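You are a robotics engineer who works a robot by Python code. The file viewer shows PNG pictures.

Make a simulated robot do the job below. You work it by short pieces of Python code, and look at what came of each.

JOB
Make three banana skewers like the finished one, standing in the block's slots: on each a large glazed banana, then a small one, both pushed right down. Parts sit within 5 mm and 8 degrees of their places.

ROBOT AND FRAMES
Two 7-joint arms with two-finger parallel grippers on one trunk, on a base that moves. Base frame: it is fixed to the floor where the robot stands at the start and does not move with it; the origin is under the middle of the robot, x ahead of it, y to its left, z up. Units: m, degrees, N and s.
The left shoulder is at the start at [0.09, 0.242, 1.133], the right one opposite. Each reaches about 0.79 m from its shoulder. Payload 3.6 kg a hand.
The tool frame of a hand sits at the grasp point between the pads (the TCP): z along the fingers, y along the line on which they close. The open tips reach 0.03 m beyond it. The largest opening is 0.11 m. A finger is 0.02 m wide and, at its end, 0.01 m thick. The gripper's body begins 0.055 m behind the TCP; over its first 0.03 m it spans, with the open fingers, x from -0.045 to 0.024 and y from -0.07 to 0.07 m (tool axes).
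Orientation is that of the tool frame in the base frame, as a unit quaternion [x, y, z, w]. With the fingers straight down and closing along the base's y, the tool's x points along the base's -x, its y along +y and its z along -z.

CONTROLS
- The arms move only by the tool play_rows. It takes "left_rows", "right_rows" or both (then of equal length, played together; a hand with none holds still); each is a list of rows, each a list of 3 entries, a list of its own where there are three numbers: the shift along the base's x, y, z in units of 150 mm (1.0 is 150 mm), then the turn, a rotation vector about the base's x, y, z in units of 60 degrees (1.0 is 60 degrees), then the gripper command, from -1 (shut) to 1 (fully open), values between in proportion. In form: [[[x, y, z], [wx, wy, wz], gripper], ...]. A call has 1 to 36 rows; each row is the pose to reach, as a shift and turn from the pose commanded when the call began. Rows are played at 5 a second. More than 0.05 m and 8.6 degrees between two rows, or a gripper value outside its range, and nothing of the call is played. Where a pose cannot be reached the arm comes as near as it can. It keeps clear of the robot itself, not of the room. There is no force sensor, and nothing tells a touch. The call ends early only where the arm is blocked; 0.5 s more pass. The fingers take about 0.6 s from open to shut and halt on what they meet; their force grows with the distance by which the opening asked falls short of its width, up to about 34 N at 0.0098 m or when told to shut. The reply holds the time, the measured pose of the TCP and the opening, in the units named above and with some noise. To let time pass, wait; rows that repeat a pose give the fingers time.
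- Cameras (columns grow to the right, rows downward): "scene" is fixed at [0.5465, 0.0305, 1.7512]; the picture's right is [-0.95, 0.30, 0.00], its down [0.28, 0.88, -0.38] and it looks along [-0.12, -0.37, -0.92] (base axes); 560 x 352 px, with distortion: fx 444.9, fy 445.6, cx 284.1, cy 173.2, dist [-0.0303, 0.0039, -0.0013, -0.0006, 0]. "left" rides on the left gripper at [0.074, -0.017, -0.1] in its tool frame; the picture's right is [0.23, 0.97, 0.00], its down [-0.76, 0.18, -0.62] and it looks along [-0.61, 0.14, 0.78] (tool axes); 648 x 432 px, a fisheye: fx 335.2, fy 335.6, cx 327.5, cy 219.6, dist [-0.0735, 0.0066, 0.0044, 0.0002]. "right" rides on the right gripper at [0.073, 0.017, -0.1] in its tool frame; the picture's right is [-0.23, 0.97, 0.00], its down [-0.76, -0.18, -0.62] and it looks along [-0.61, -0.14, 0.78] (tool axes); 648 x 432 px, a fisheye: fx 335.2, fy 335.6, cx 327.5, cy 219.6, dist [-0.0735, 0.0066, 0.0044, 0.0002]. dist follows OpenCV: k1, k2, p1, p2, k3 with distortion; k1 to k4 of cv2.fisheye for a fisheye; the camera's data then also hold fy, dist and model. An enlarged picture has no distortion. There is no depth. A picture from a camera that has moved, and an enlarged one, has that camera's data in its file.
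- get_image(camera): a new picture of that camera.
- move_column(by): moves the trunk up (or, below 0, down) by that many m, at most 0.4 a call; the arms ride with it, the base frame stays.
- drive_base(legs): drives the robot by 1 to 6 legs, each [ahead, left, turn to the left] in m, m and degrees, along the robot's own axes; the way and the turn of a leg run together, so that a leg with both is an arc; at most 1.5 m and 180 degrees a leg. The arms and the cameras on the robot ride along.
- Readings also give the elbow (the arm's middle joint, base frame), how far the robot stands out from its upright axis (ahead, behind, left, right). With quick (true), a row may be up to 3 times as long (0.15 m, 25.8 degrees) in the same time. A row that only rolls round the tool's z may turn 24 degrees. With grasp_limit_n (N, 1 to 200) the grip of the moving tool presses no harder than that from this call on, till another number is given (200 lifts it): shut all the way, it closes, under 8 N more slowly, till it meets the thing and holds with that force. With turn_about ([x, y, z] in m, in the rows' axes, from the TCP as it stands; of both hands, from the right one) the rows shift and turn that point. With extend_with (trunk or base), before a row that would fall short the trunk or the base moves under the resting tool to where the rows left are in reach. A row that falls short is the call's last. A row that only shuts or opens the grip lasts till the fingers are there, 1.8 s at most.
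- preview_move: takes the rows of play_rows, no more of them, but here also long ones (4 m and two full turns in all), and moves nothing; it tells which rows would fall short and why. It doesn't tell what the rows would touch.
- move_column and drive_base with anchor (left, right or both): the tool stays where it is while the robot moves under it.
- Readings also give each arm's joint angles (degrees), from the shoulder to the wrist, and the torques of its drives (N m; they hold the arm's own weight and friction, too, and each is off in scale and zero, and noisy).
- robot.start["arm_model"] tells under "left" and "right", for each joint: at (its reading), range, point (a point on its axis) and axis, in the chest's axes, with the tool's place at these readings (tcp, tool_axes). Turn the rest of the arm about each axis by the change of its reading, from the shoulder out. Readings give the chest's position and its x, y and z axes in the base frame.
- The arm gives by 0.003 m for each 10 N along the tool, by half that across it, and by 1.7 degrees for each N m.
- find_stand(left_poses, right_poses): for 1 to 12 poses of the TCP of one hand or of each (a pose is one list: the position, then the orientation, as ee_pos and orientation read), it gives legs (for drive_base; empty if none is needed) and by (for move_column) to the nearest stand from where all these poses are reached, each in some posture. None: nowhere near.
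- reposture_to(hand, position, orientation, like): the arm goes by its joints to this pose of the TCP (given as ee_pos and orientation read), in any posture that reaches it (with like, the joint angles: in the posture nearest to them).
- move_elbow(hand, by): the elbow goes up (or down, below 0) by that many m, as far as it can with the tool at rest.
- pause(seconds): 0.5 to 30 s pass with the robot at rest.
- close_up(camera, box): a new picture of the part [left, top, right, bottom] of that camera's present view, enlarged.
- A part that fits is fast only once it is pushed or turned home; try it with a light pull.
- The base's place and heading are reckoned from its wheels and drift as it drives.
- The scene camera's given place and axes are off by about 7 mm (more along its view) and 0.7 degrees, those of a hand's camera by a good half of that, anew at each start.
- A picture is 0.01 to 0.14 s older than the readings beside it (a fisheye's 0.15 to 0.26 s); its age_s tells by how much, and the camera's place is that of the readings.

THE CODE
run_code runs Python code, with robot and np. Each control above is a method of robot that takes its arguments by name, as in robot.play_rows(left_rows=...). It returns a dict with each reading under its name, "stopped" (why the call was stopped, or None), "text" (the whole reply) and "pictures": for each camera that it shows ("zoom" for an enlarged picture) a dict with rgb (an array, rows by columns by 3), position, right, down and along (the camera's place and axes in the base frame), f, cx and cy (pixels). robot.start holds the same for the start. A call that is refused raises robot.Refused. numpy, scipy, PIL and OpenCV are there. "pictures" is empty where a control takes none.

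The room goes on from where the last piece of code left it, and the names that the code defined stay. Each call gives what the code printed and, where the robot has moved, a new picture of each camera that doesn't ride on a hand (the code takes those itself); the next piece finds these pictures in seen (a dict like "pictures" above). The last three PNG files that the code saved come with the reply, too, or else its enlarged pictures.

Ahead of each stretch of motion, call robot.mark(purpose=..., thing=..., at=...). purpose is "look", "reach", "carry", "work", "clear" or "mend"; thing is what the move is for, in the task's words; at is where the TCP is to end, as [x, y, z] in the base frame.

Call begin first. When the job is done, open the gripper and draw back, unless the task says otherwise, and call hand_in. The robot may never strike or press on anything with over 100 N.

Request:
begin()

```text
The code runs in /workdir/runs/start0.
time_s: 0.0
left_ee_pos: [0.3476, -0.0367, 1.0411]
left_orientation: [0.0, 1.0, 0.0, 0.0]
left_grip_width: 0.11
left_joint angles: [128.0, 6.6, -95.0, 110.3, -94.2, 95.4, -108.5]
left_joint torques: [11.43, 2.44, 6.7, -2.4, -0.01, -0.09, -0.08]
left_elbow: [0.3731, 0.2488, 1.2722]
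right_ee_pos: [0.3698, -0.4318, 1.0568]
right_orientation: [-0.001, 1.0, -0.001, 0.0]
right_grip_width: 0.11
right_joint angles: [69.0, 86.5, -33.7, 118.5, 159.2, -146.4, 91.9]
right_joint torques: [9.41, 4.36, 5.06, -1.03, 0.08, -0.06, -0.02]
right_elbow: [0.1335, -0.5517, 1.137]
trunk travel left (down, up): [-0.25, 0.513]
robot x, y, heading: [0.0019, 0.0038, 0.2]
stands out: [0.44, 0.27, 0.309, 0.618]
chest position: [0.071, -0.0009, 1.1363]
chest axes: [[0.9805, 0.0, -0.1964], [0.0, 1.0, 0.0002], [0.1964, -0.0002, 0.9805]]
at 0 s; pictures: scene
```

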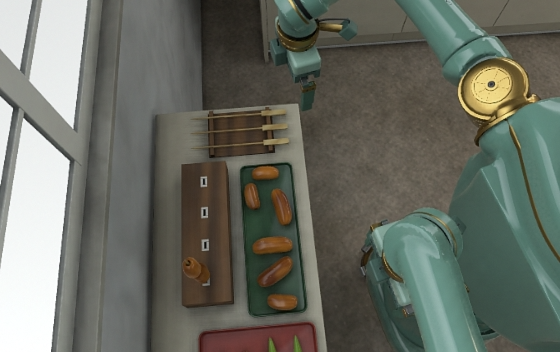

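```python
import numpy as np, cv2, json
from PIL import Image
s=robot.start
print(s.keys())
for k,v in s.items():
    if k not in('pictures',): print(k, v if k!='arm_model' else json.dumps(v)[:3000])
p=s['pictures']['scene']
print({k:v for k,v in p.items() if k!='rgb'})
z=robot.close_up(camera='scene',box=[160,90,330,200])
Image.fromarray(z['pictures']['zoom']['rgb']).save('z1.png')
print({k:v for k,v in z['pictures']['zoom'].items() if k!='rgb'}, z['pictures']['zoom']['rgb'].shape)
z2=robot.close_up(camera='scene',box=[160,150,330,330])
Image.fromarray(z2['pictures']['zoom']['rgb']).save('z2.png')
```

```text
dict_keys(['stopped', 'text', 'time_s', 'left_ee_pos', 'left_orientation', 'left_grip_width', 'left_joint angles', 'left_joint torques', 'left_elbow', 'right_ee_pos', 'right_orientation', 'right_grip_width', 'right_joint angles', 'right_joint torques', 'right_elbow', 'trunk travel left (down, up)', 'robot x, y, heading', 'stands out', 'chest position', 'chest axes', 'pictures', 'arm_model'])
stopped None
text time_s: 0.0
left_ee_pos: [0.3476, -0.0367, 1.0411]
left_orientation: [0.0, 1.0, 0.0, 0.0]
left_grip_width: 0.11
left_joint angles: [128.0, 6.6, -95.0, 110.3, -94.2, 95.4, -108.5]
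left_joint torques: [11.43, 2.44, 6.7, -2.4, -0.01, -0.09, -0.08]
left_elbow: [0.3731, 0.2488, 1.2722]
right_ee_pos: [0.3698, -0.4318, 1.0568]
right_orientation: [-0.001, 1.0, -0.001, 0.0]
right_grip_width: 0.11
right_joint angles: [69.0, 86.5, -33.7, 118.5, 159.2, -146.4, 91.9]
right_joint torques: [9.41, 4.36, 5.06, -1.03, 0.08, -0.06, -0.02]
right_elbow: [0.1335, -0.5517, 1.137]
trunk travel left (down, up): [-0.25, 0.513]
robot x, y, heading: [0.0019, 0.0038, 0.2]
stands out: [0.44, 0.27, 0.309, 0.618]
chest position: [0.071, -0.0009, 1.1363]
chest axes: [[0.9805, 0.0, -0.1964], [0.0, 1.0, 0.0002], [0.1964, -0.0002, 0.9805]]
time_s 0.0
left_ee_pos [0.3476, -0.0367, 1.0411]
left_orientation [0.0, 1.0, 0.0, 0.0]
left_grip_width 0.11
left_joint angles [128.0, 6.6, -95.0, 110.3, -94.2, 95.4, -108.5]
left_joint torques [11.43, 2.44, 6.7, -2.4, -0.01, -0.09, -0.08]
left_elbow [0.3731, 0.2488, 1.2722]
right_ee_pos [0.3698, -0.4318, 1.0568]
right_orientation [-0.001, 1.0, -0.001, 0.0]
right_grip_width 0.11
right_joint angles [69.0, 86.5, -33.7, 118.5, 159.2, -146.4, 91.9]
right_joint torques [9.41, 4.36, 5.06, -1.03, 0.08, -0.06, -0.02]
right_elbow [0.1335, -0.5517, 1.137]
trunk travel left (down, up) [-0.25, 0.513]
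robot x, y, heading [0.0019, 0.0038, 0.2]
stands out [0.44, 0.27, 0.309, 0.618]
chest position [0.071, -0.0009, 1.1363]
chest axes [[0.9805, 0.0, -0.1964], [0.0, 1.0, 0.0002], [0.1964, -0.0002, 0.9805]]
arm_model {"left": {"at": [128.05, 6.62, -94.99, 110.33, -94.16, 95.43, -108.5], "range": [[-66.0, 170.0], [-23.0, 147.0], [-147.0, 147.0], [2.0, 144.0], [-164.0, 164.0], [-164.0, 164.0], [-172.0, 172.0]], "point": [[0.0194, 0.1739, 0.0001], [0.0194, 0.242, 0.0001], [0.0926, 0.2528, 0.0575], [0.2676, 0.2491, 0.1913], [0.2778, 0.153, 0.1887], [0.251, -0.0365, 0.1475], [0.2618, -0.0365, 0.0936]], "axis": [[0.0, -1.0, 0.0002], [-0.6167, 0.0002, 0.7872], [-0.7819, -0.1154, -0.6126], [0.6065, 0.0862, -0.7904], [0.1367, 0.968, 0.2104], [0.7067, 0.2752, 0.6518], [-0.1965, -0.0003, 0.9805]], "slides": [false, false, false, false, false, false, false], "tcp": [0.2884, -0.0365, -0.0388], "tool_axes": [[-0.9805, -0.0007, -0.1965], [-0.0008, 1.0, 0.0001], [0.1965, 0.0003, -0.9805]]}, "right": {"at": [69.05, 86.52, -33.71, 118.47, 159.17, -146.45, 91.85], "range": [[-66.0, 170.0], [-23.0, 147.0], [-147.0, 147.0], [2.0, 144.0], [-164.0, 164.0], [-164.0, 164.0], [-172.0, 172.0]], "point": [[0.0194, -0.1734, 0.0002], [0.0194, -0.2415, 0.0002], [0.0247, -0.3349, -0.0018], [0.0608, -0.5519, 0.0104], [0.1371, -0.5304, 0.0658], [0.272, -0.4314, 0.1675], [0.2828, -0.4315, 0.1136]], "axis": [[0.0, -1.0, 0.0002], [-0.3571, -0.0002, -0.9341], [0.0566, -0.9982, -0.0214], [-0.5774, -0.0502, 0.8149], [0.689, 0.5055, 0.5193], [0.9468, 0.0283, -0.3206], [0.1963, -0.0015, -0.9805]], "slides": [false, false, false, false, false, false, false], "tcp": [0.3093, -0.4317, -0.0188], "tool_axes": [[-0.9805, -0.0012, -0.1963], [-0.0009, 1.0, -0.0017], [0.1963, -0.0015, -0.9805]]}}
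{'position': array([0.5465, 0.0305, 1.7512]), 'right': array([-0.9538,  0.3005,  0.    ]), 'down': array([ 0.2774,  0.8805, -0.3844]), 'along': array([-0.1155, -0.3667, -0.9232]), 'f': 444.9, 'cx': 284.1, 'cy': 173.2, 'fy': 445.6, 'dist': array([-0.0303,  0.0039, -0.0013, -0.0006,  0.    ]), 'model': 'radial', 'age_s': 0.073}
{'position': array([0.5465, 0.0305, 1.7512]), 'right': array([-0.9538,  0.3005,  0.    ]), 'down': array([ 0.2774,  0.8805, -0.3844]), 'along': array([-0.1155, -0.3667, -0.9232]), 'f': 1414.2, 'cx': 404.5, 'cy': 264.5, 'age_s': 0.073} (350, 560, 3)
at 0 s; pictures: z1.png, z2.png
```

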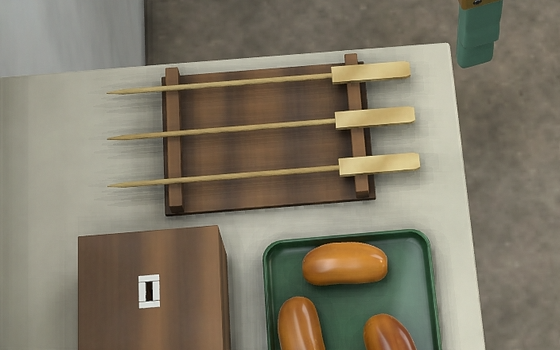

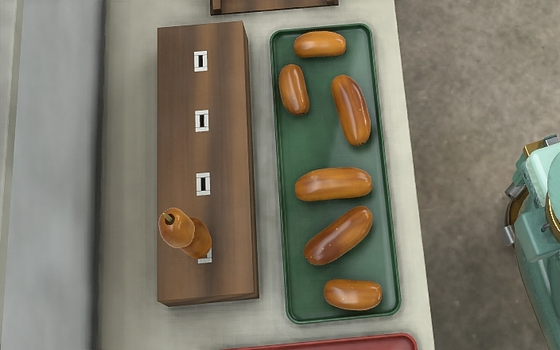

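```python
def save(p,name,scale=1):
    im=Image.fromarray(p['rgb'])
    if scale!=1: im=im.resize((int(im.width*scale),int(im.height*scale)),Image.LANCZOS)
    im.save(name)
L0=robot.get_image(camera='left')['pictures']['left']
R0=robot.get_image(camera='right')['pictures']['right']
S0=robot.get_image(camera='scene')['pictures']['scene']
save(L0,'l.png',1.5);save(R0,'r.png',1.5);save(S0,'s.png',2)
for p in (L0,R0): print({k:v for k,v in p.items() if k!='rgb'})
```

```text
{'position': array([ 0.2741, -0.0555,  1.1421]), 'right': array([-0.2291,  0.9734,  0.0017]), 'down': array([0.7605, 0.1779, 0.6244]), 'along': array([ 0.6075,  0.1444, -0.7811]), 'f': 335.2, 'cx': 327.5, 'cy': 219.6, 'fy': 335.6, 'dist': array([-0.0735,  0.0066,  0.0044,  0.0002]), 'model': 'fisheye', 'age_s': 0.245}
{'position': array([ 0.2978, -0.4163,  1.1578]), 'right': array([ 2.263e-01,  9.740e-01, -8.000e-04]), 'down': array([ 0.7626, -0.1766,  0.6223]), 'along': array([ 0.606 , -0.1415, -0.7828]), 'f': 335.2, 'cx': 327.5, 'cy': 219.6, 'fy': 335.6, 'dist': array([-0.0735,  0.0066,  0.0044,  0.0002]), 'model': 'fisheye', 'age_s': 0.187}
at 0 s; pictures: l.png, r.png, s.png
```

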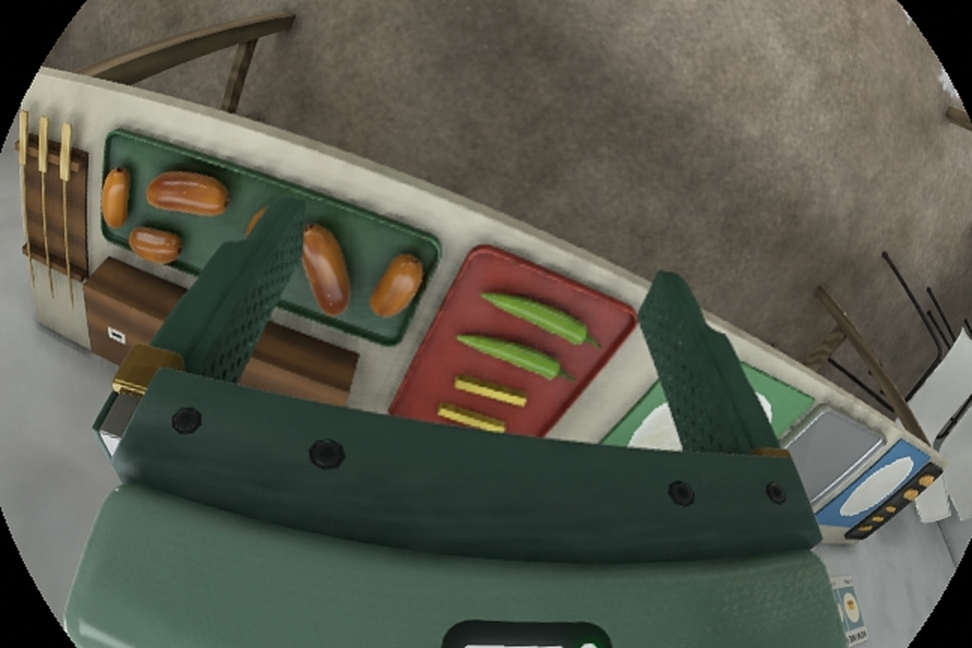

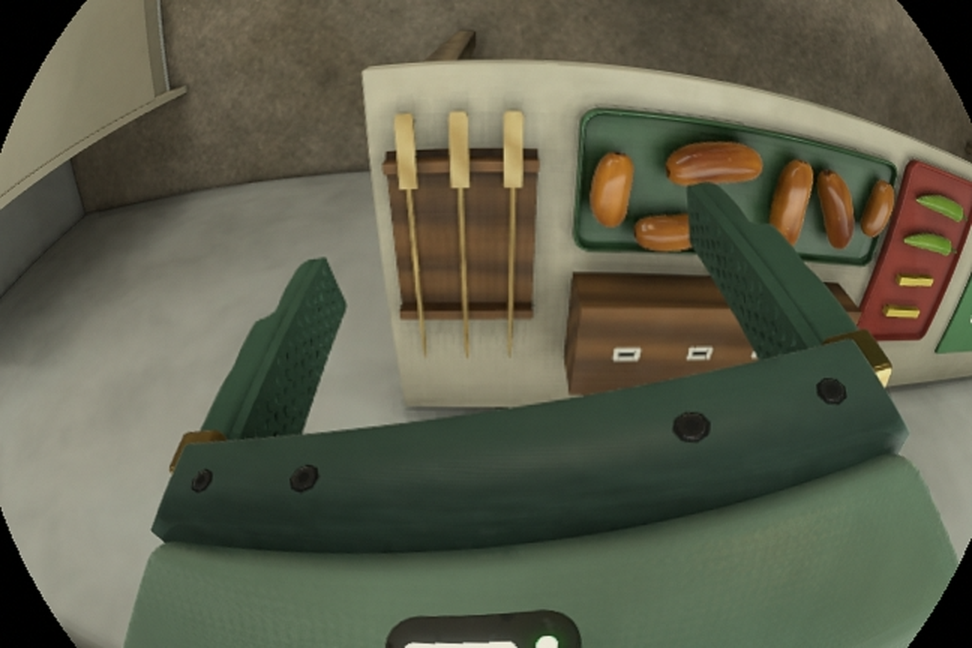

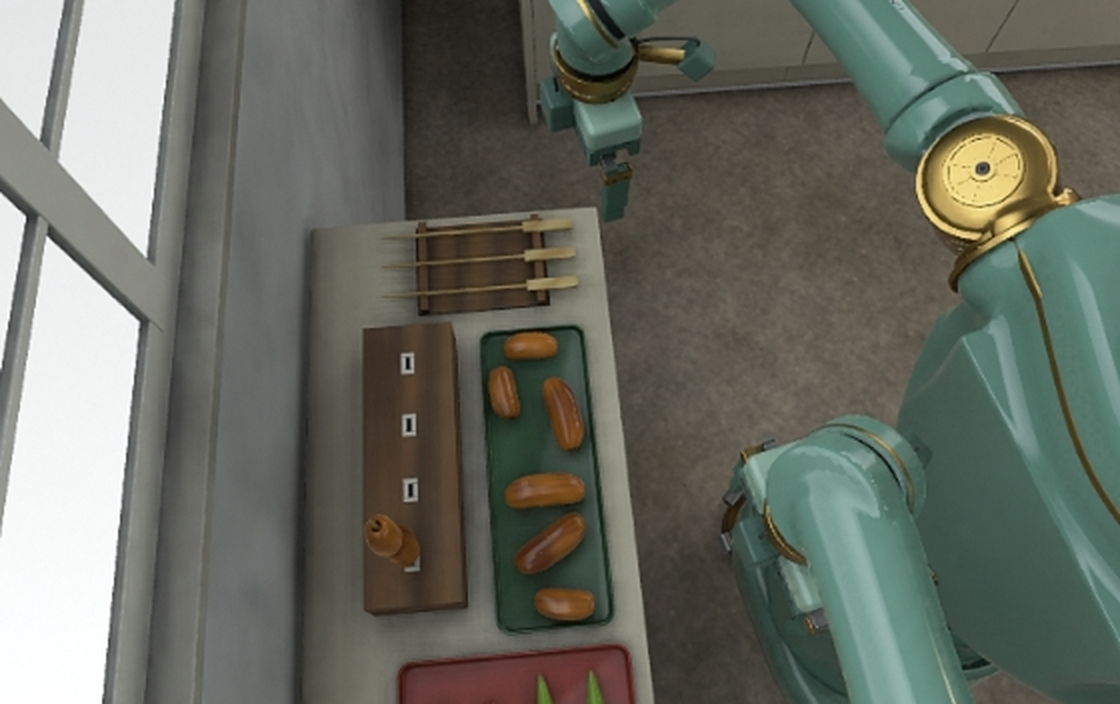

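```python
from scipy.spatial.transform import Rotation as Rot
from scipy.optimize import least_squares
def Rm(p): return np.stack([p['right'],p['down'],p['along']],1)
def Kmat(p): return np.array([[p['f'],0,p['cx']],[0,p.get('fy',p['f']),p['cy']],[0,0,1.]])
def ray(p,uv):
    uv=np.array(uv,float).reshape(-1,1,2)
    if p.get('model')=='fisheye':
        n=cv2.fisheye.undistortPoints(uv,Kmat(p),np.array(p['dist'],float)).reshape(-1,2)
    elif 'dist' in p and p['dist'] is not None:
        n=cv2.undistortPoints(uv,Kmat(p),np.array(p['dist'],float)).reshape(-1,2)
    else:
        n=(uv.reshape(-1,2)-[p['cx'],p['cy']])/p['f']
    d=np.c_[n,np.ones(len(n))]@Rm(p).T
    d/=np.linalg.norm(d,axis=1,keepdims=True)
    return d[0] if len(d)==1 else d
def proj(p,X):
    X=np.array(X,float).reshape(-1,3)
    c=(X-p['position'])@Rm(p)
    if p.get('model')=='fisheye':
        r=np.hypot(c[:,0],c[:,1]); th=np.arctan2(r,c[:,2]); k=p['dist']
        td=th*(1+k[0]*th**2+k[1]*th**4+k[2]*th**6+k[3]*th**8)
        s=td/np.maximum(r,1e-12)
        uv=np.c_[p['f']*c[:,0]*s+p['cx'],p['fy']*c[:,1]*s+p['cy']]
    elif 'dist' in p and p['dist'] is not None:
        uv=cv2.projectPoints(c.reshape(-1,1,3),np.zeros(3),np.zeros(3),Kmat(p),np.array(p['dist'],float))[0].reshape(-1,2)
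    else:
        uv=c[:,:2]/c[:,2:]*p['f']+[p['cx'],p['cy']]
    return uv[0] if len(uv)==1 else uv
def onz(p,uv,z):
    d=ray(p,uv).reshape(-1,3); t=(z-p['position'][2])/d[:,2]
    r=p['position']+t[:,None]*d
    return r[0] if len(r)==1 else r
def tri(obs):
    A=np.zeros((3,3));b=np.zeros(3)
    for p,uv in obs:
        d=ray(p,uv);M=np.eye(3)-np.outer(d,d);A+=M;b+=M@p['position']
    X=np.linalg.solve(A,b)
    res=[np.linalg.norm((np.eye(3)-np.outer(ray(p,uv),ray(p,uv)))@(X-p['position'])) for p,uv in obs]
    return X,np.round(np.array(res)*1000,1)
np.set_printoptions(precision=4,suppress=True,linewidth=160)
def zoom(cam,box,name=None,scale=1):
    p=robot.close_up(camera=cam,box=[int(b) for b in box])['pictures']['zoom']
    if name: save(p,name,scale)
    return p
Za=zoom('scene',[170,235,250,305],'a.png',2)
Zb=zoom('scene',[170,155,250,225],'b.png',2)
Zc=zoom('scene',[230,95,310,165],'c.png',2)
for p in (Za,Zb,Zc): print({k:v for k,v in p.items() if k!='rgb'},p['rgb'].shape)
```

```text
{'position': array([0.5465, 0.0305, 1.7512]), 'right': array([-0.9538,  0.3005,  0.    ]), 'down': array([ 0.2774,  0.8805, -0.3844]), 'along': array([-0.1155, -0.3667, -0.9232]), 'f': 2206.1, 'cx': 648.8, 'cy': -306.5, 'age_s': 0.073} (350, 560, 3)
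{'position': array([0.5465, 0.0305, 1.7512]), 'right': array([-0.9538,  0.3005,  0.    ]), 'down': array([ 0.2774,  0.8805, -0.3844]), 'along': array([-0.1155, -0.3667, -0.9232]), 'f': 2221.9, 'cx': 650.6, 'cy': 90.7, 'age_s': 0.073} (350, 560, 3)
{'position': array([0.5465, 0.0305, 1.7512]), 'right': array([-0.9538,  0.3005,  0.    ]), 'down': array([ 0.2774,  0.8805, -0.3844]), 'along': array([-0.1155, -0.3667, -0.9232]), 'f': 2227.2, 'cx': 350.3, 'cy': 390.9, 'age_s': 0.073} (350, 560, 3)
at 0 s; pictures: a.png, b.png, c.png
```

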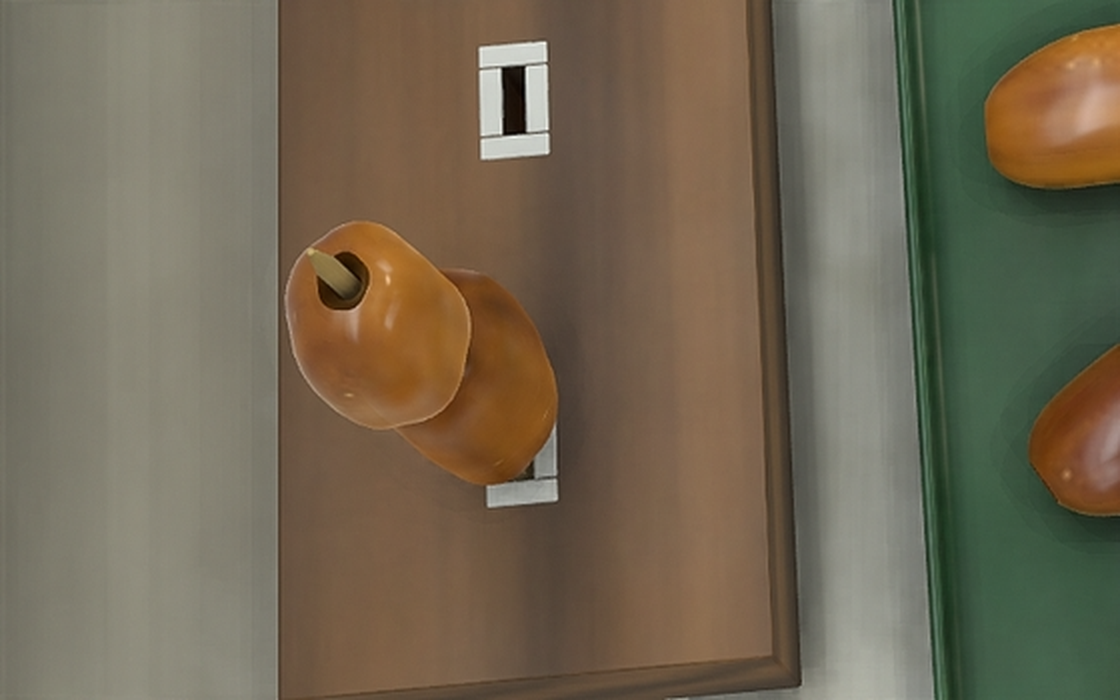

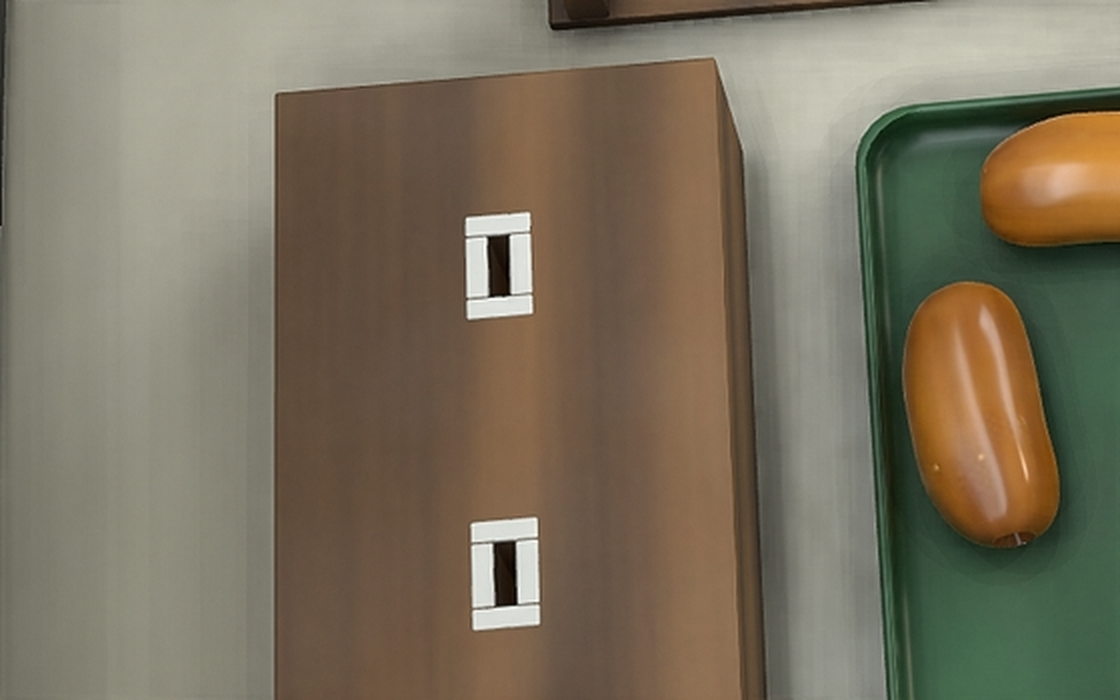

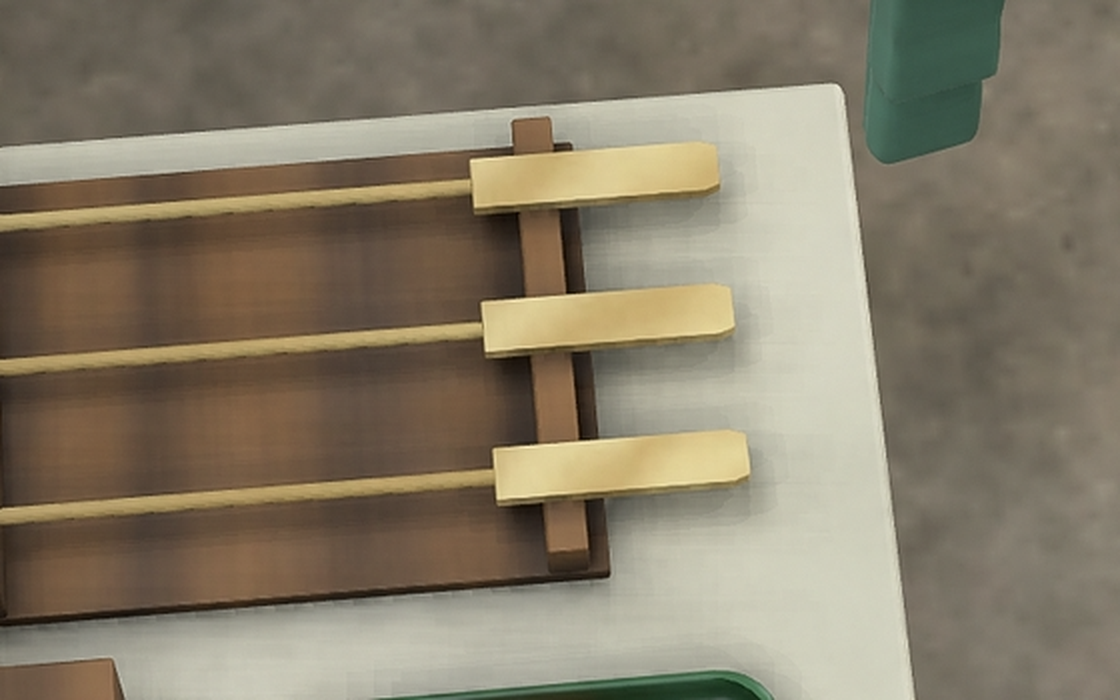

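```python
Ra=zoom('right',[235,50,385,250],'a.png',2)
Rb=zoom('right',[370,60,520,180],'b.png',2)
Rc=zoom('right',[370,170,520,275],'c.png',2)
for p in (Ra,Rb,Rc): print({k:v for k,v in p.items() if k!='rgb'},p['rgb'].shape)
```

```text
{'position': array([ 0.2978, -0.4163,  1.1578]), 'right': array([ 0.2263,  0.974 , -0.0008]), 'down': array([ 0.7626, -0.1766,  0.6223]), 'along': array([ 0.606 , -0.1415, -0.7828]), 'f': 950.5, 'cx': 383.9, 'cy': 558.7, 'age_s': 0.187} (648, 648, 3)
{'position': array([ 0.2978, -0.4163,  1.1578]), 'right': array([ 0.2263,  0.974 , -0.0008]), 'down': array([ 0.7626, -0.1766,  0.6223]), 'along': array([ 0.606 , -0.1415, -0.7828]), 'f': 1028.6, 'cx': -132.1, 'cy': 708.0, 'age_s': 0.187} (648, 648, 3)
{'position': array([ 0.2978, -0.4163,  1.1578]), 'right': array([ 0.2263,  0.974 , -0.0008]), 'down': array([ 0.7626, -0.1766,  0.6223]), 'along': array([ 0.606 , -0.1415, -0.7828]), 'f': 1179.2, 'cx': -150.8, 'cy': 311.5, 'age_s': 0.187} (648, 648, 3)
at 0 s; pictures: a.png, b.png, c.png
```

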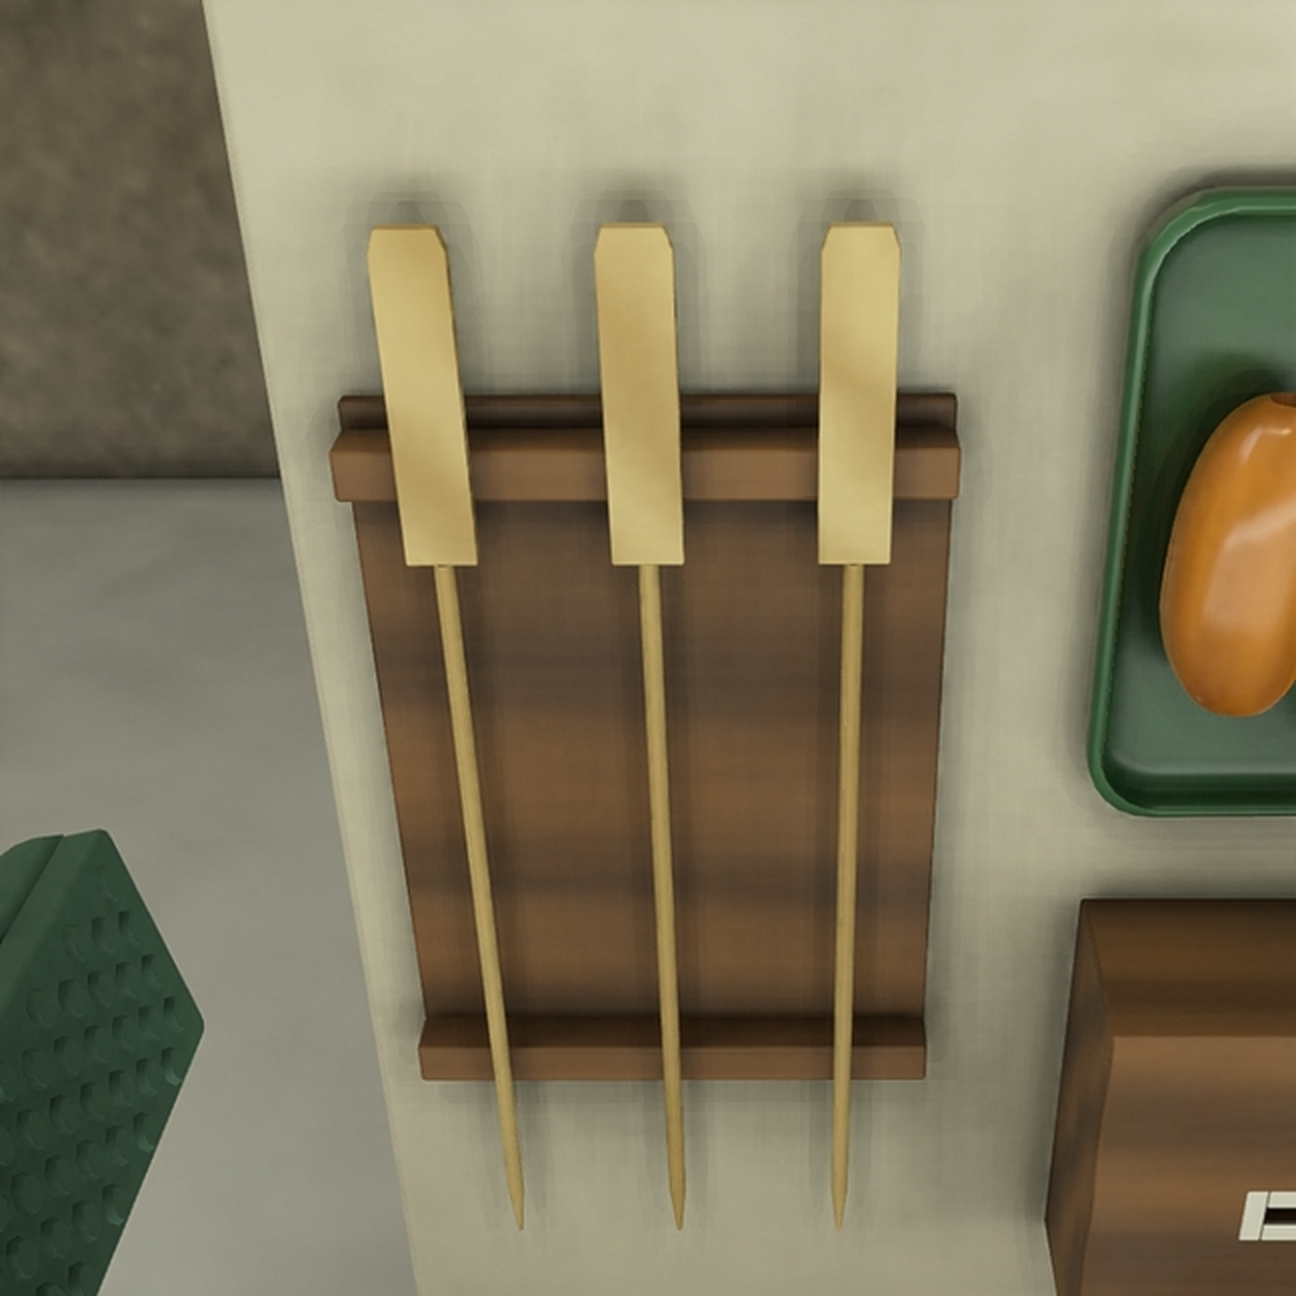

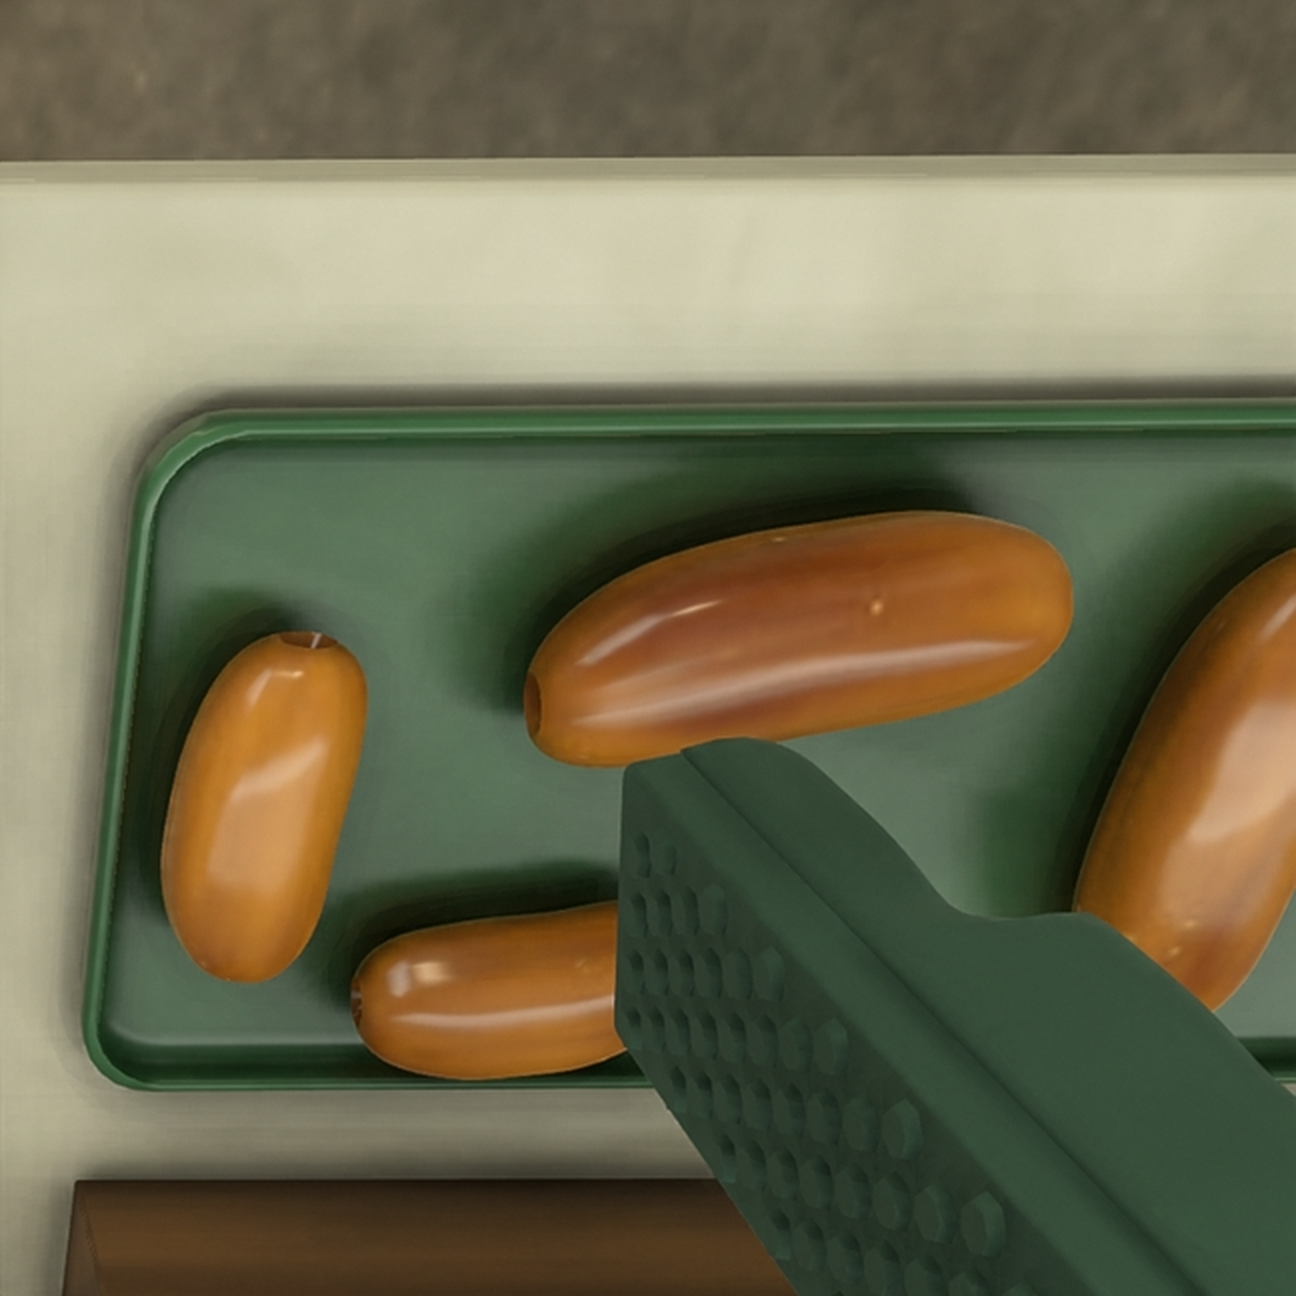

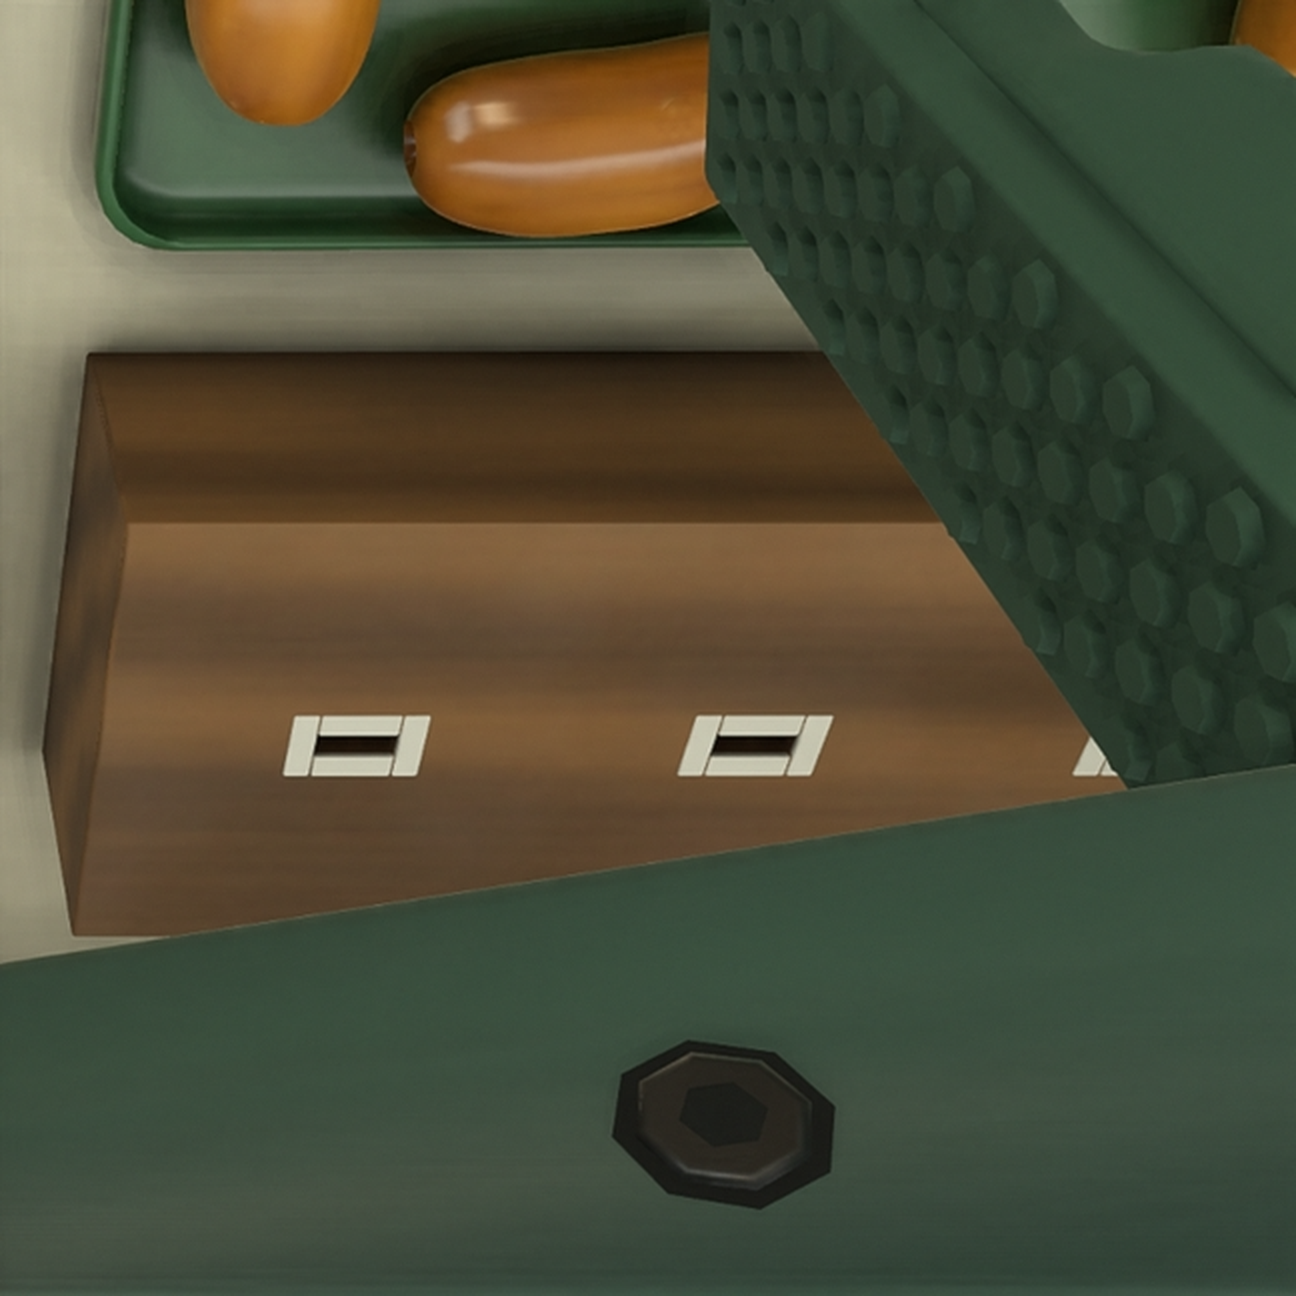

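```python
La=zoom('left',[5,60,135,260],'a.png',2)
Lb=zoom('left',[140,120,310,290],'b.png',2)
Zd=zoom('scene',[180,95,260,165],'c.png',2)
for p in (La,Lb,Zd): print({k:v for k,v in p.items() if k!='rgb'},p['rgb'].shape)
```

```text
{'position': array([ 0.2741, -0.0555,  1.1421]), 'right': array([-0.2291,  0.9734,  0.0017]), 'down': array([0.7605, 0.1779, 0.6244]), 'along': array([ 0.6075,  0.1444, -0.7811]), 'f': 275.2, 'cx': 589.9, 'cy': 589.9, 'age_s': 0.245} (648, 648, 3)
{'position': array([ 0.2741, -0.0555,  1.1421]), 'right': array([-0.2291,  0.9734,  0.0017]), 'down': array([0.7605, 0.1779, 0.6244]), 'along': array([ 0.6075,  0.1444, -0.7811]), 'f': 1040.4, 'cx': 702.2, 'cy': 381.5, 'age_s': 0.245} (648, 648, 3)
{'position': array([0.5465, 0.0305, 1.7512]), 'right': array([-0.9538,  0.3005,  0.    ]), 'down': array([ 0.2774,  0.8805, -0.3844]), 'along': array([-0.1155, -0.3667, -0.9232]), 'f': 2224.6, 'cx': 600.8, 'cy': 390.9, 'age_s': 0.073} (350, 560, 3)
at 0 s; pictures: a.png, b.png, c.png
```

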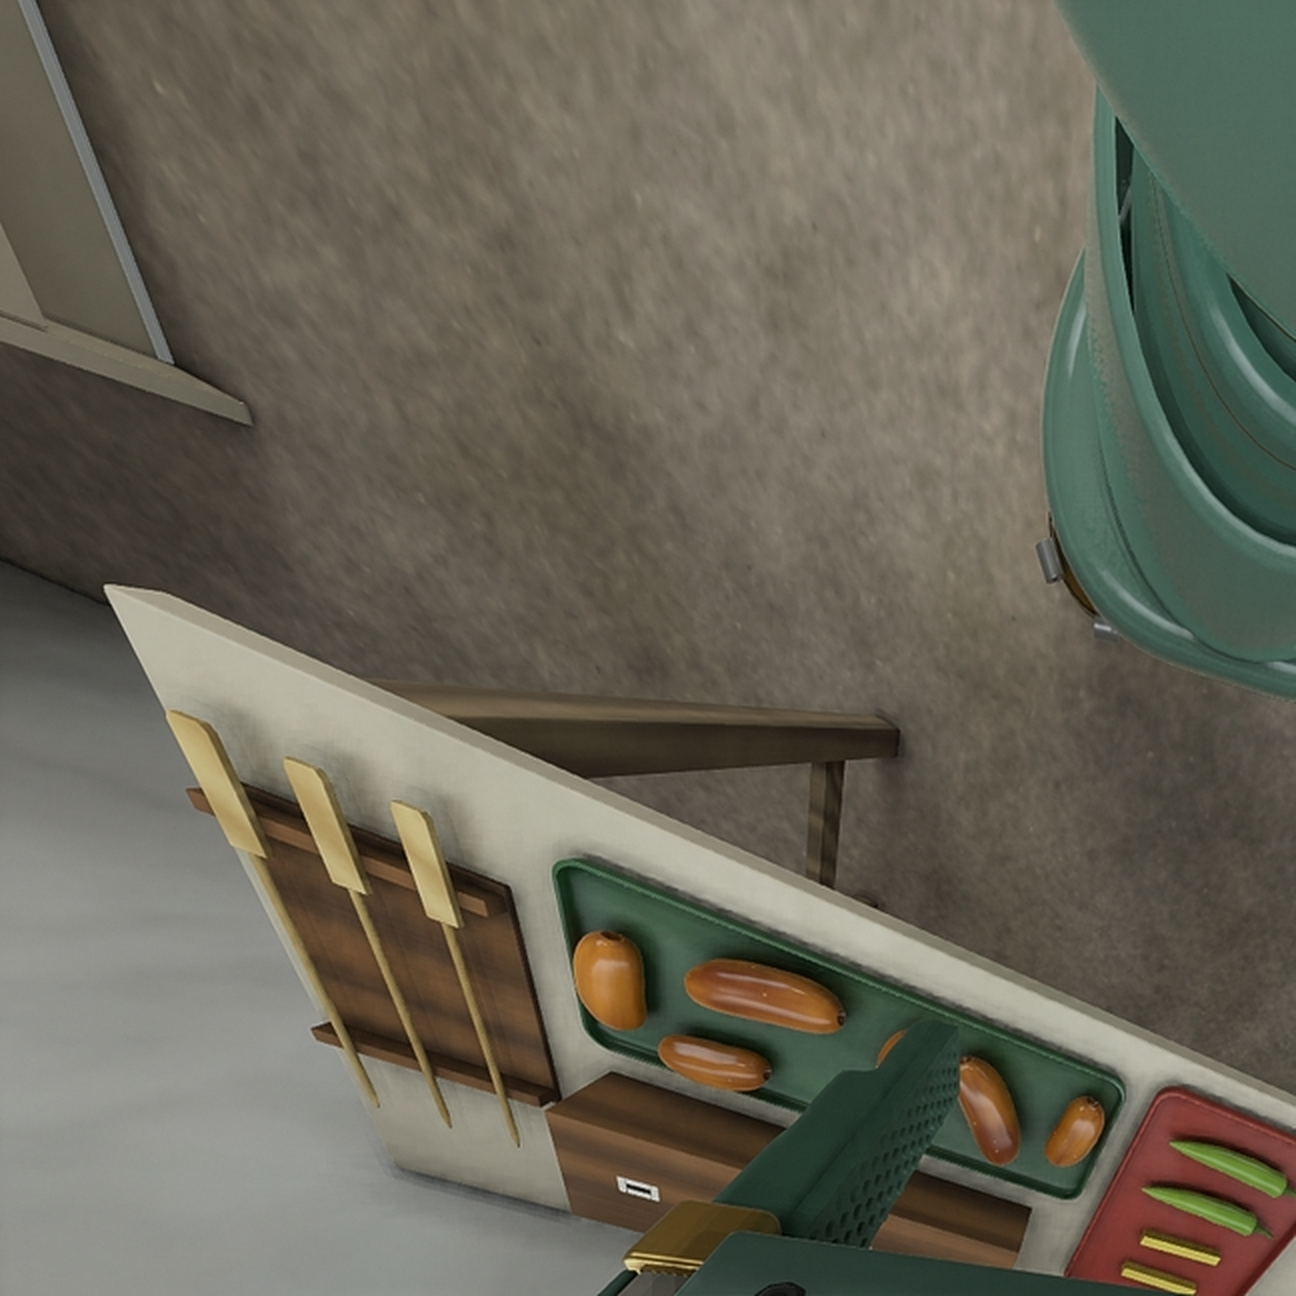

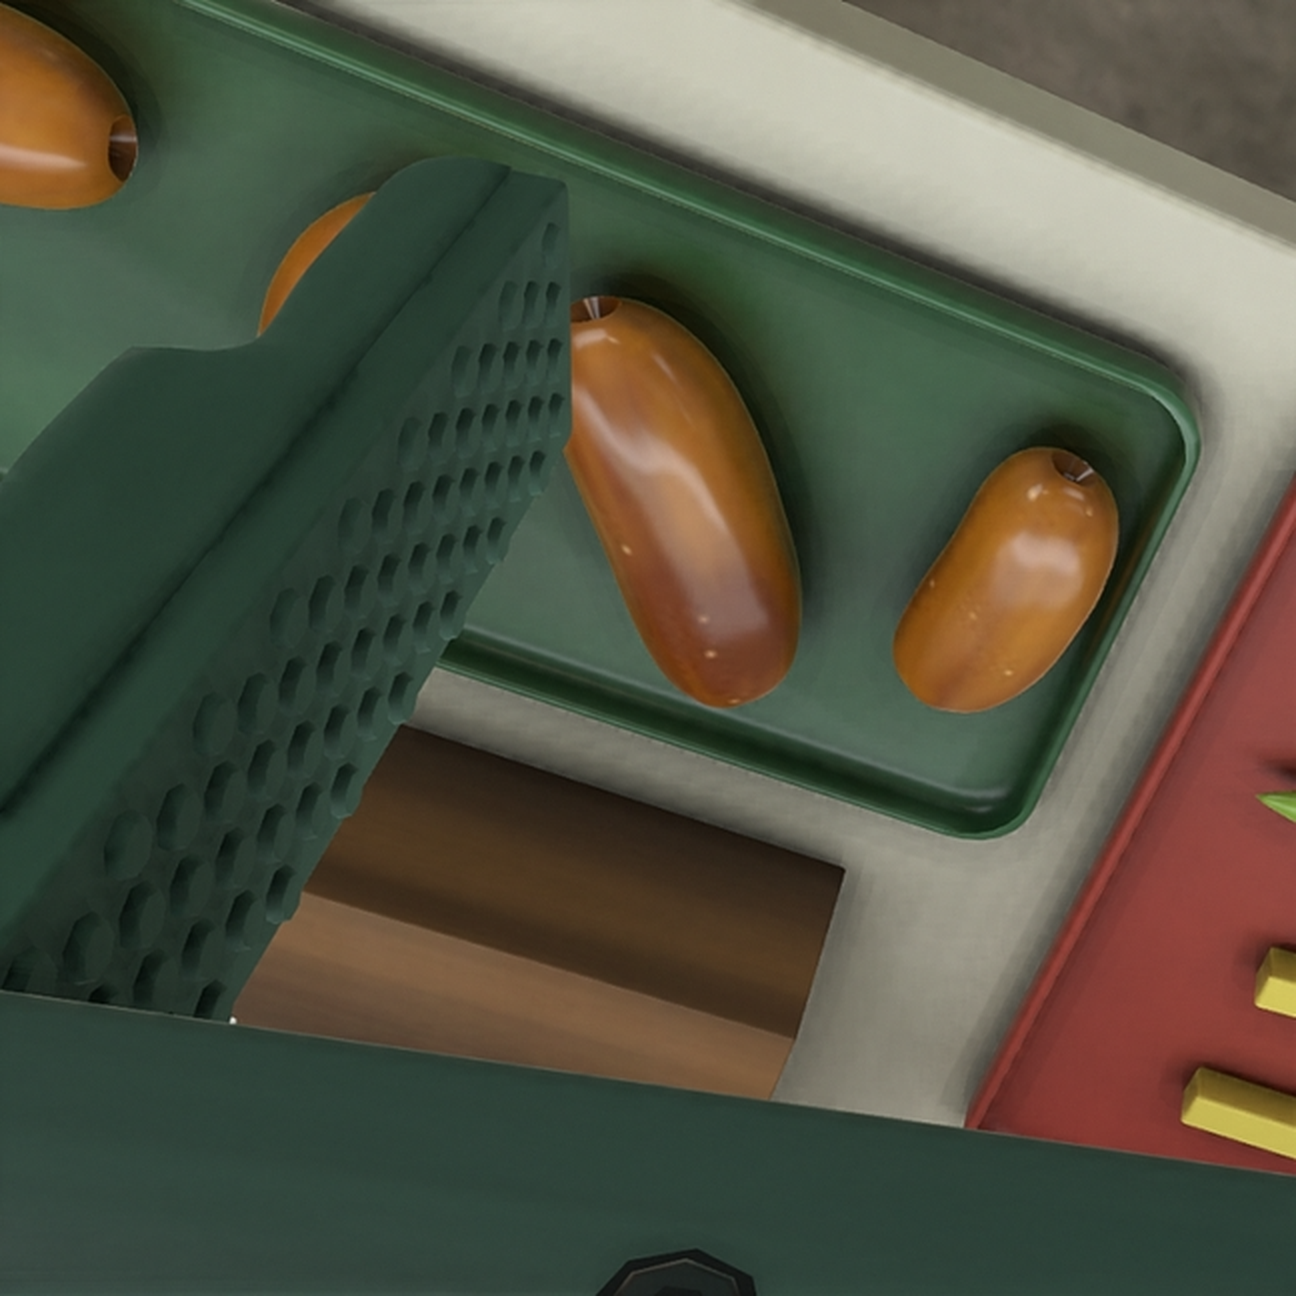

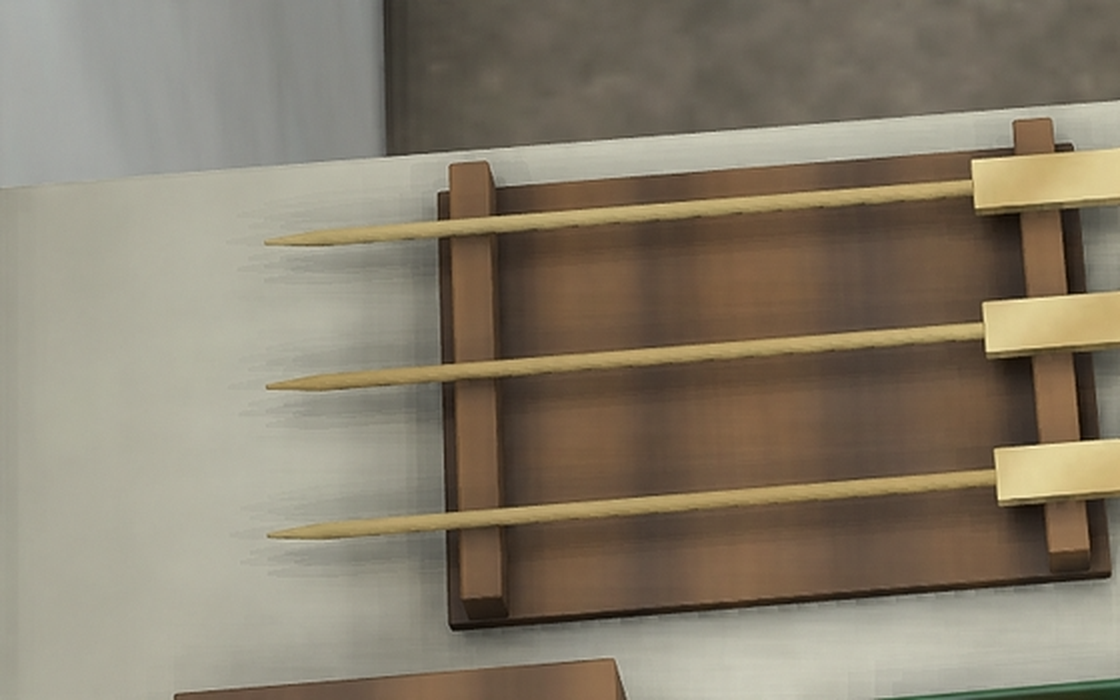

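```python
def h(u,v,s=2): return ((u+.5)/s-.5,(v+.5)/s-.5)
pts={
'tipA':[(Zd,h(264,243)),(Ra,h(521,1230)),(La,h(379,1107))],
'tipB':[(Zd,h(265,387)),(Ra,h(680,1230)),(La,h(451,1127))],
'tipC':[(Zd,h(267,536)),(Ra,h(839,1230)),(La,h(520,1147))],
'shA_r':[(Zc,h(470,160)),(Ra,h(407,565)),(La,h(233,848))],
'shA_l':[(Zc,h(473,209)),(Ra,h(476,565)),(La,h(264,856))],
'shB_r':[(Zc,h(482,302)),(Ra,h(612,564)),(La,h(333,883))],
'shB_l':[(Zc,h(485,352)),(Ra,h(683,564)),(La,h(364,892))],
'shC_r':[(Zc,h(493,448)),(Ra,h(819,564)),(La,h(428,917))],
'shC_l':[(Zc,h(497,500)),(Ra,h(890,563)),(La,h(457,926))],
'endA':[(Zc,h(717,166)),(Ra,h(404,230))],
'endB':[(Zc,h(733,307)),(Ra,h(633,228))],
'endC':[(Zc,h(748,454)),(Ra,h(862,227))],
'slot1':[(Zb,h(499,265.5)),(Rc,h(357,746)),(La,h(638,1189))],
'slot2':[(Zb,h(505,573.5)),(Rc,h(755.5,746))],
'blk_near_r_top':[(Zb,h(714,58)),(Rc,h(128,523)),(La,h(548,1111))],
'blk_far_r_top':[(Zb,h(276,94)),(Rc,h(74,935))],
'blk_near_r_bot':[(Zb,h(743,152)),(Rc,h(88,353)),(La,h(611,1072))],
'blk_near_l_top':[(Za,h(773,656)),(Lb,h(795,1039))],
'blk_near_l_bot':[(Za,h(801,685)),(Lb,h(845,870))],
'rack_base_nl':[(Zc,h(609,572)),(Ra,h(955,398)),(La,h(509,885))],
'rail_far_l':[(Zd,h(462,598)),(Ra,h(925,1079))],
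'rail_near_r':[(Zc,h(551,118)),(Ra,h(331,452))],
}
for k,o in pts.items():
    X,r=tri(o); print(k,X,r, 'pairs', [tri([o[i],o[j]])[0] for i,j in ((0,1),(1,2))] if len(o)==3 else '')
```

```text
tipA [ 0.5985 -0.5514  0.8042] [4.6 5.  5.4] pairs [array([ 0.6028, -0.5542,  0.7931]), array([ 0.589 , -0.5455,  0.8128])]
tipB [ 0.6071 -0.5126  0.8041] [4.4 4.8 5.2] pairs [array([ 0.6112, -0.5142,  0.7945]), array([ 0.5977, -0.5078,  0.8124])]
tipC [ 0.6158 -0.4736  0.8042] [4.1 4.6 4.8] pairs [array([ 0.6194, -0.4743,  0.7958]), array([ 0.6072, -0.47  ,  0.8116])]
shA_r [ 0.4277 -0.5182  0.8091] [5.3 6.3 4.2] pairs [array([ 0.4295, -0.5238,  0.7917]), array([ 0.4224, -0.5138,  0.8165])]
shA_l [ 0.4301 -0.5057  0.8086] [6.1 5.7 4.6] pairs [array([ 0.4326, -0.5102,  0.7919]), array([ 0.4241, -0.5012,  0.8168])]
shB_r [ 0.436  -0.48    0.8087] [5.3 5.8 4.1] pairs [array([ 0.4378, -0.4832,  0.7944]), array([ 0.4306, -0.4765,  0.8158])]
shB_l [ 0.4386 -0.4671  0.8084] [5.8 5.4 4.4] pairs [array([ 0.4409, -0.4694,  0.795 ]), array([ 0.4328, -0.4636,  0.8159])]
shC_r [ 0.4447 -0.4416  0.8084] [5.1 5.5 3.9] pairs [array([ 0.4464, -0.443 ,  0.797 ]), array([ 0.4394, -0.4389,  0.8149])]
shC_l [ 0.4472 -0.4285  0.8082] [5.6 5.3 4.2] pairs [array([ 0.4494, -0.4293,  0.7973]), array([ 0.4415, -0.4259,  0.8152])]
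endA [ 0.3708 -0.5031  0.7926] [4. 4.] pairs 
endB [ 0.3793 -0.4624  0.7964] [4.2 4.2] pairs 
endC [ 0.388  -0.4226  0.7983] [4.2 4.2] pairs 
slot1 [ 0.6033 -0.367   0.8396] [4.2 4.4 4.5] pairs [array([ 0.6062, -0.3659,  0.8336]), array([ 0.5952, -0.3655,  0.8457])]
slot2 [ 0.6212 -0.2953  0.8353] [2.8 2.8] pairs 
blk_near_r_top [ 0.5456 -0.4013  0.8382] [3.8 4.6 3.7] pairs [array([ 0.5479, -0.4011,  0.8316]), array([ 0.5394, -0.3992,  0.8436])]
blk_far_r_top [ 0.6451 -0.4226  0.8319] [2.1 2.1] pairs 
blk_near_r_bot [ 0.5448 -0.4011  0.7867] [4.6 5.1 4.6] pairs [array([ 0.5475, -0.4009,  0.7776]), array([ 0.5377, -0.3992,  0.794 ])]
blk_near_l_top [ 0.6155 -0.1046  0.8341] [2.6 2.6] pairs 
blk_near_l_bot [ 0.6154 -0.105   0.7804] [2.8 2.8] pairs 
rack_base_nl [ 0.4255 -0.4109  0.7886] [5.2 5.  3.3] pairs [array([ 0.4269, -0.4112,  0.7799]), array([ 0.4208, -0.4086,  0.7948])]
rail_far_l [ 0.5786 -0.4449  0.7938] [2.8 2.8] pairs 
rail_near_r [ 0.4061 -0.5318  0.7873] [3.4 3.4] pairs
at 0 s; pictures: none, as the robot has not moved
```

```python
for i in range(4):
    r=robot.get_image(camera='right')
    p=r['pictures']['right']
    print([k for k in r.keys()] if i==0 else '', p['position'],p['along'],p['right'])
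print(r['text'])
print(repr(p['position'].tolist()),repr(s['right_ee_pos']),repr(s['right_orientation']))
print([m for m in dir(robot) if not m.startswith('_')])
```

```text
['stopped', 'text', 'taken', 'pictures'] [ 0.2978 -0.4163  1.1578] [ 0.606  -0.1415 -0.7828] [ 0.2263  0.974  -0.0008]
 [ 0.2978 -0.4163  1.1578] [ 0.606  -0.1415 -0.7828] [ 0.2263  0.974  -0.0008]
 [ 0.2978 -0.4163  1.1578] [ 0.606  -0.1415 -0.7828] [ 0.2263  0.974  -0.0008]
 [ 0.2978 -0.4163  1.1578] [ 0.606  -0.1415 -0.7828] [ 0.2263  0.974  -0.0008]
taken
[0.2978, -0.4163, 1.1578] [0.3698, -0.4318, 1.0568] [-0.001, 1.0, -0.001, 0.0]
['Refused', 'start']
at 0 s; pictures: none, as the robot has not moved
```

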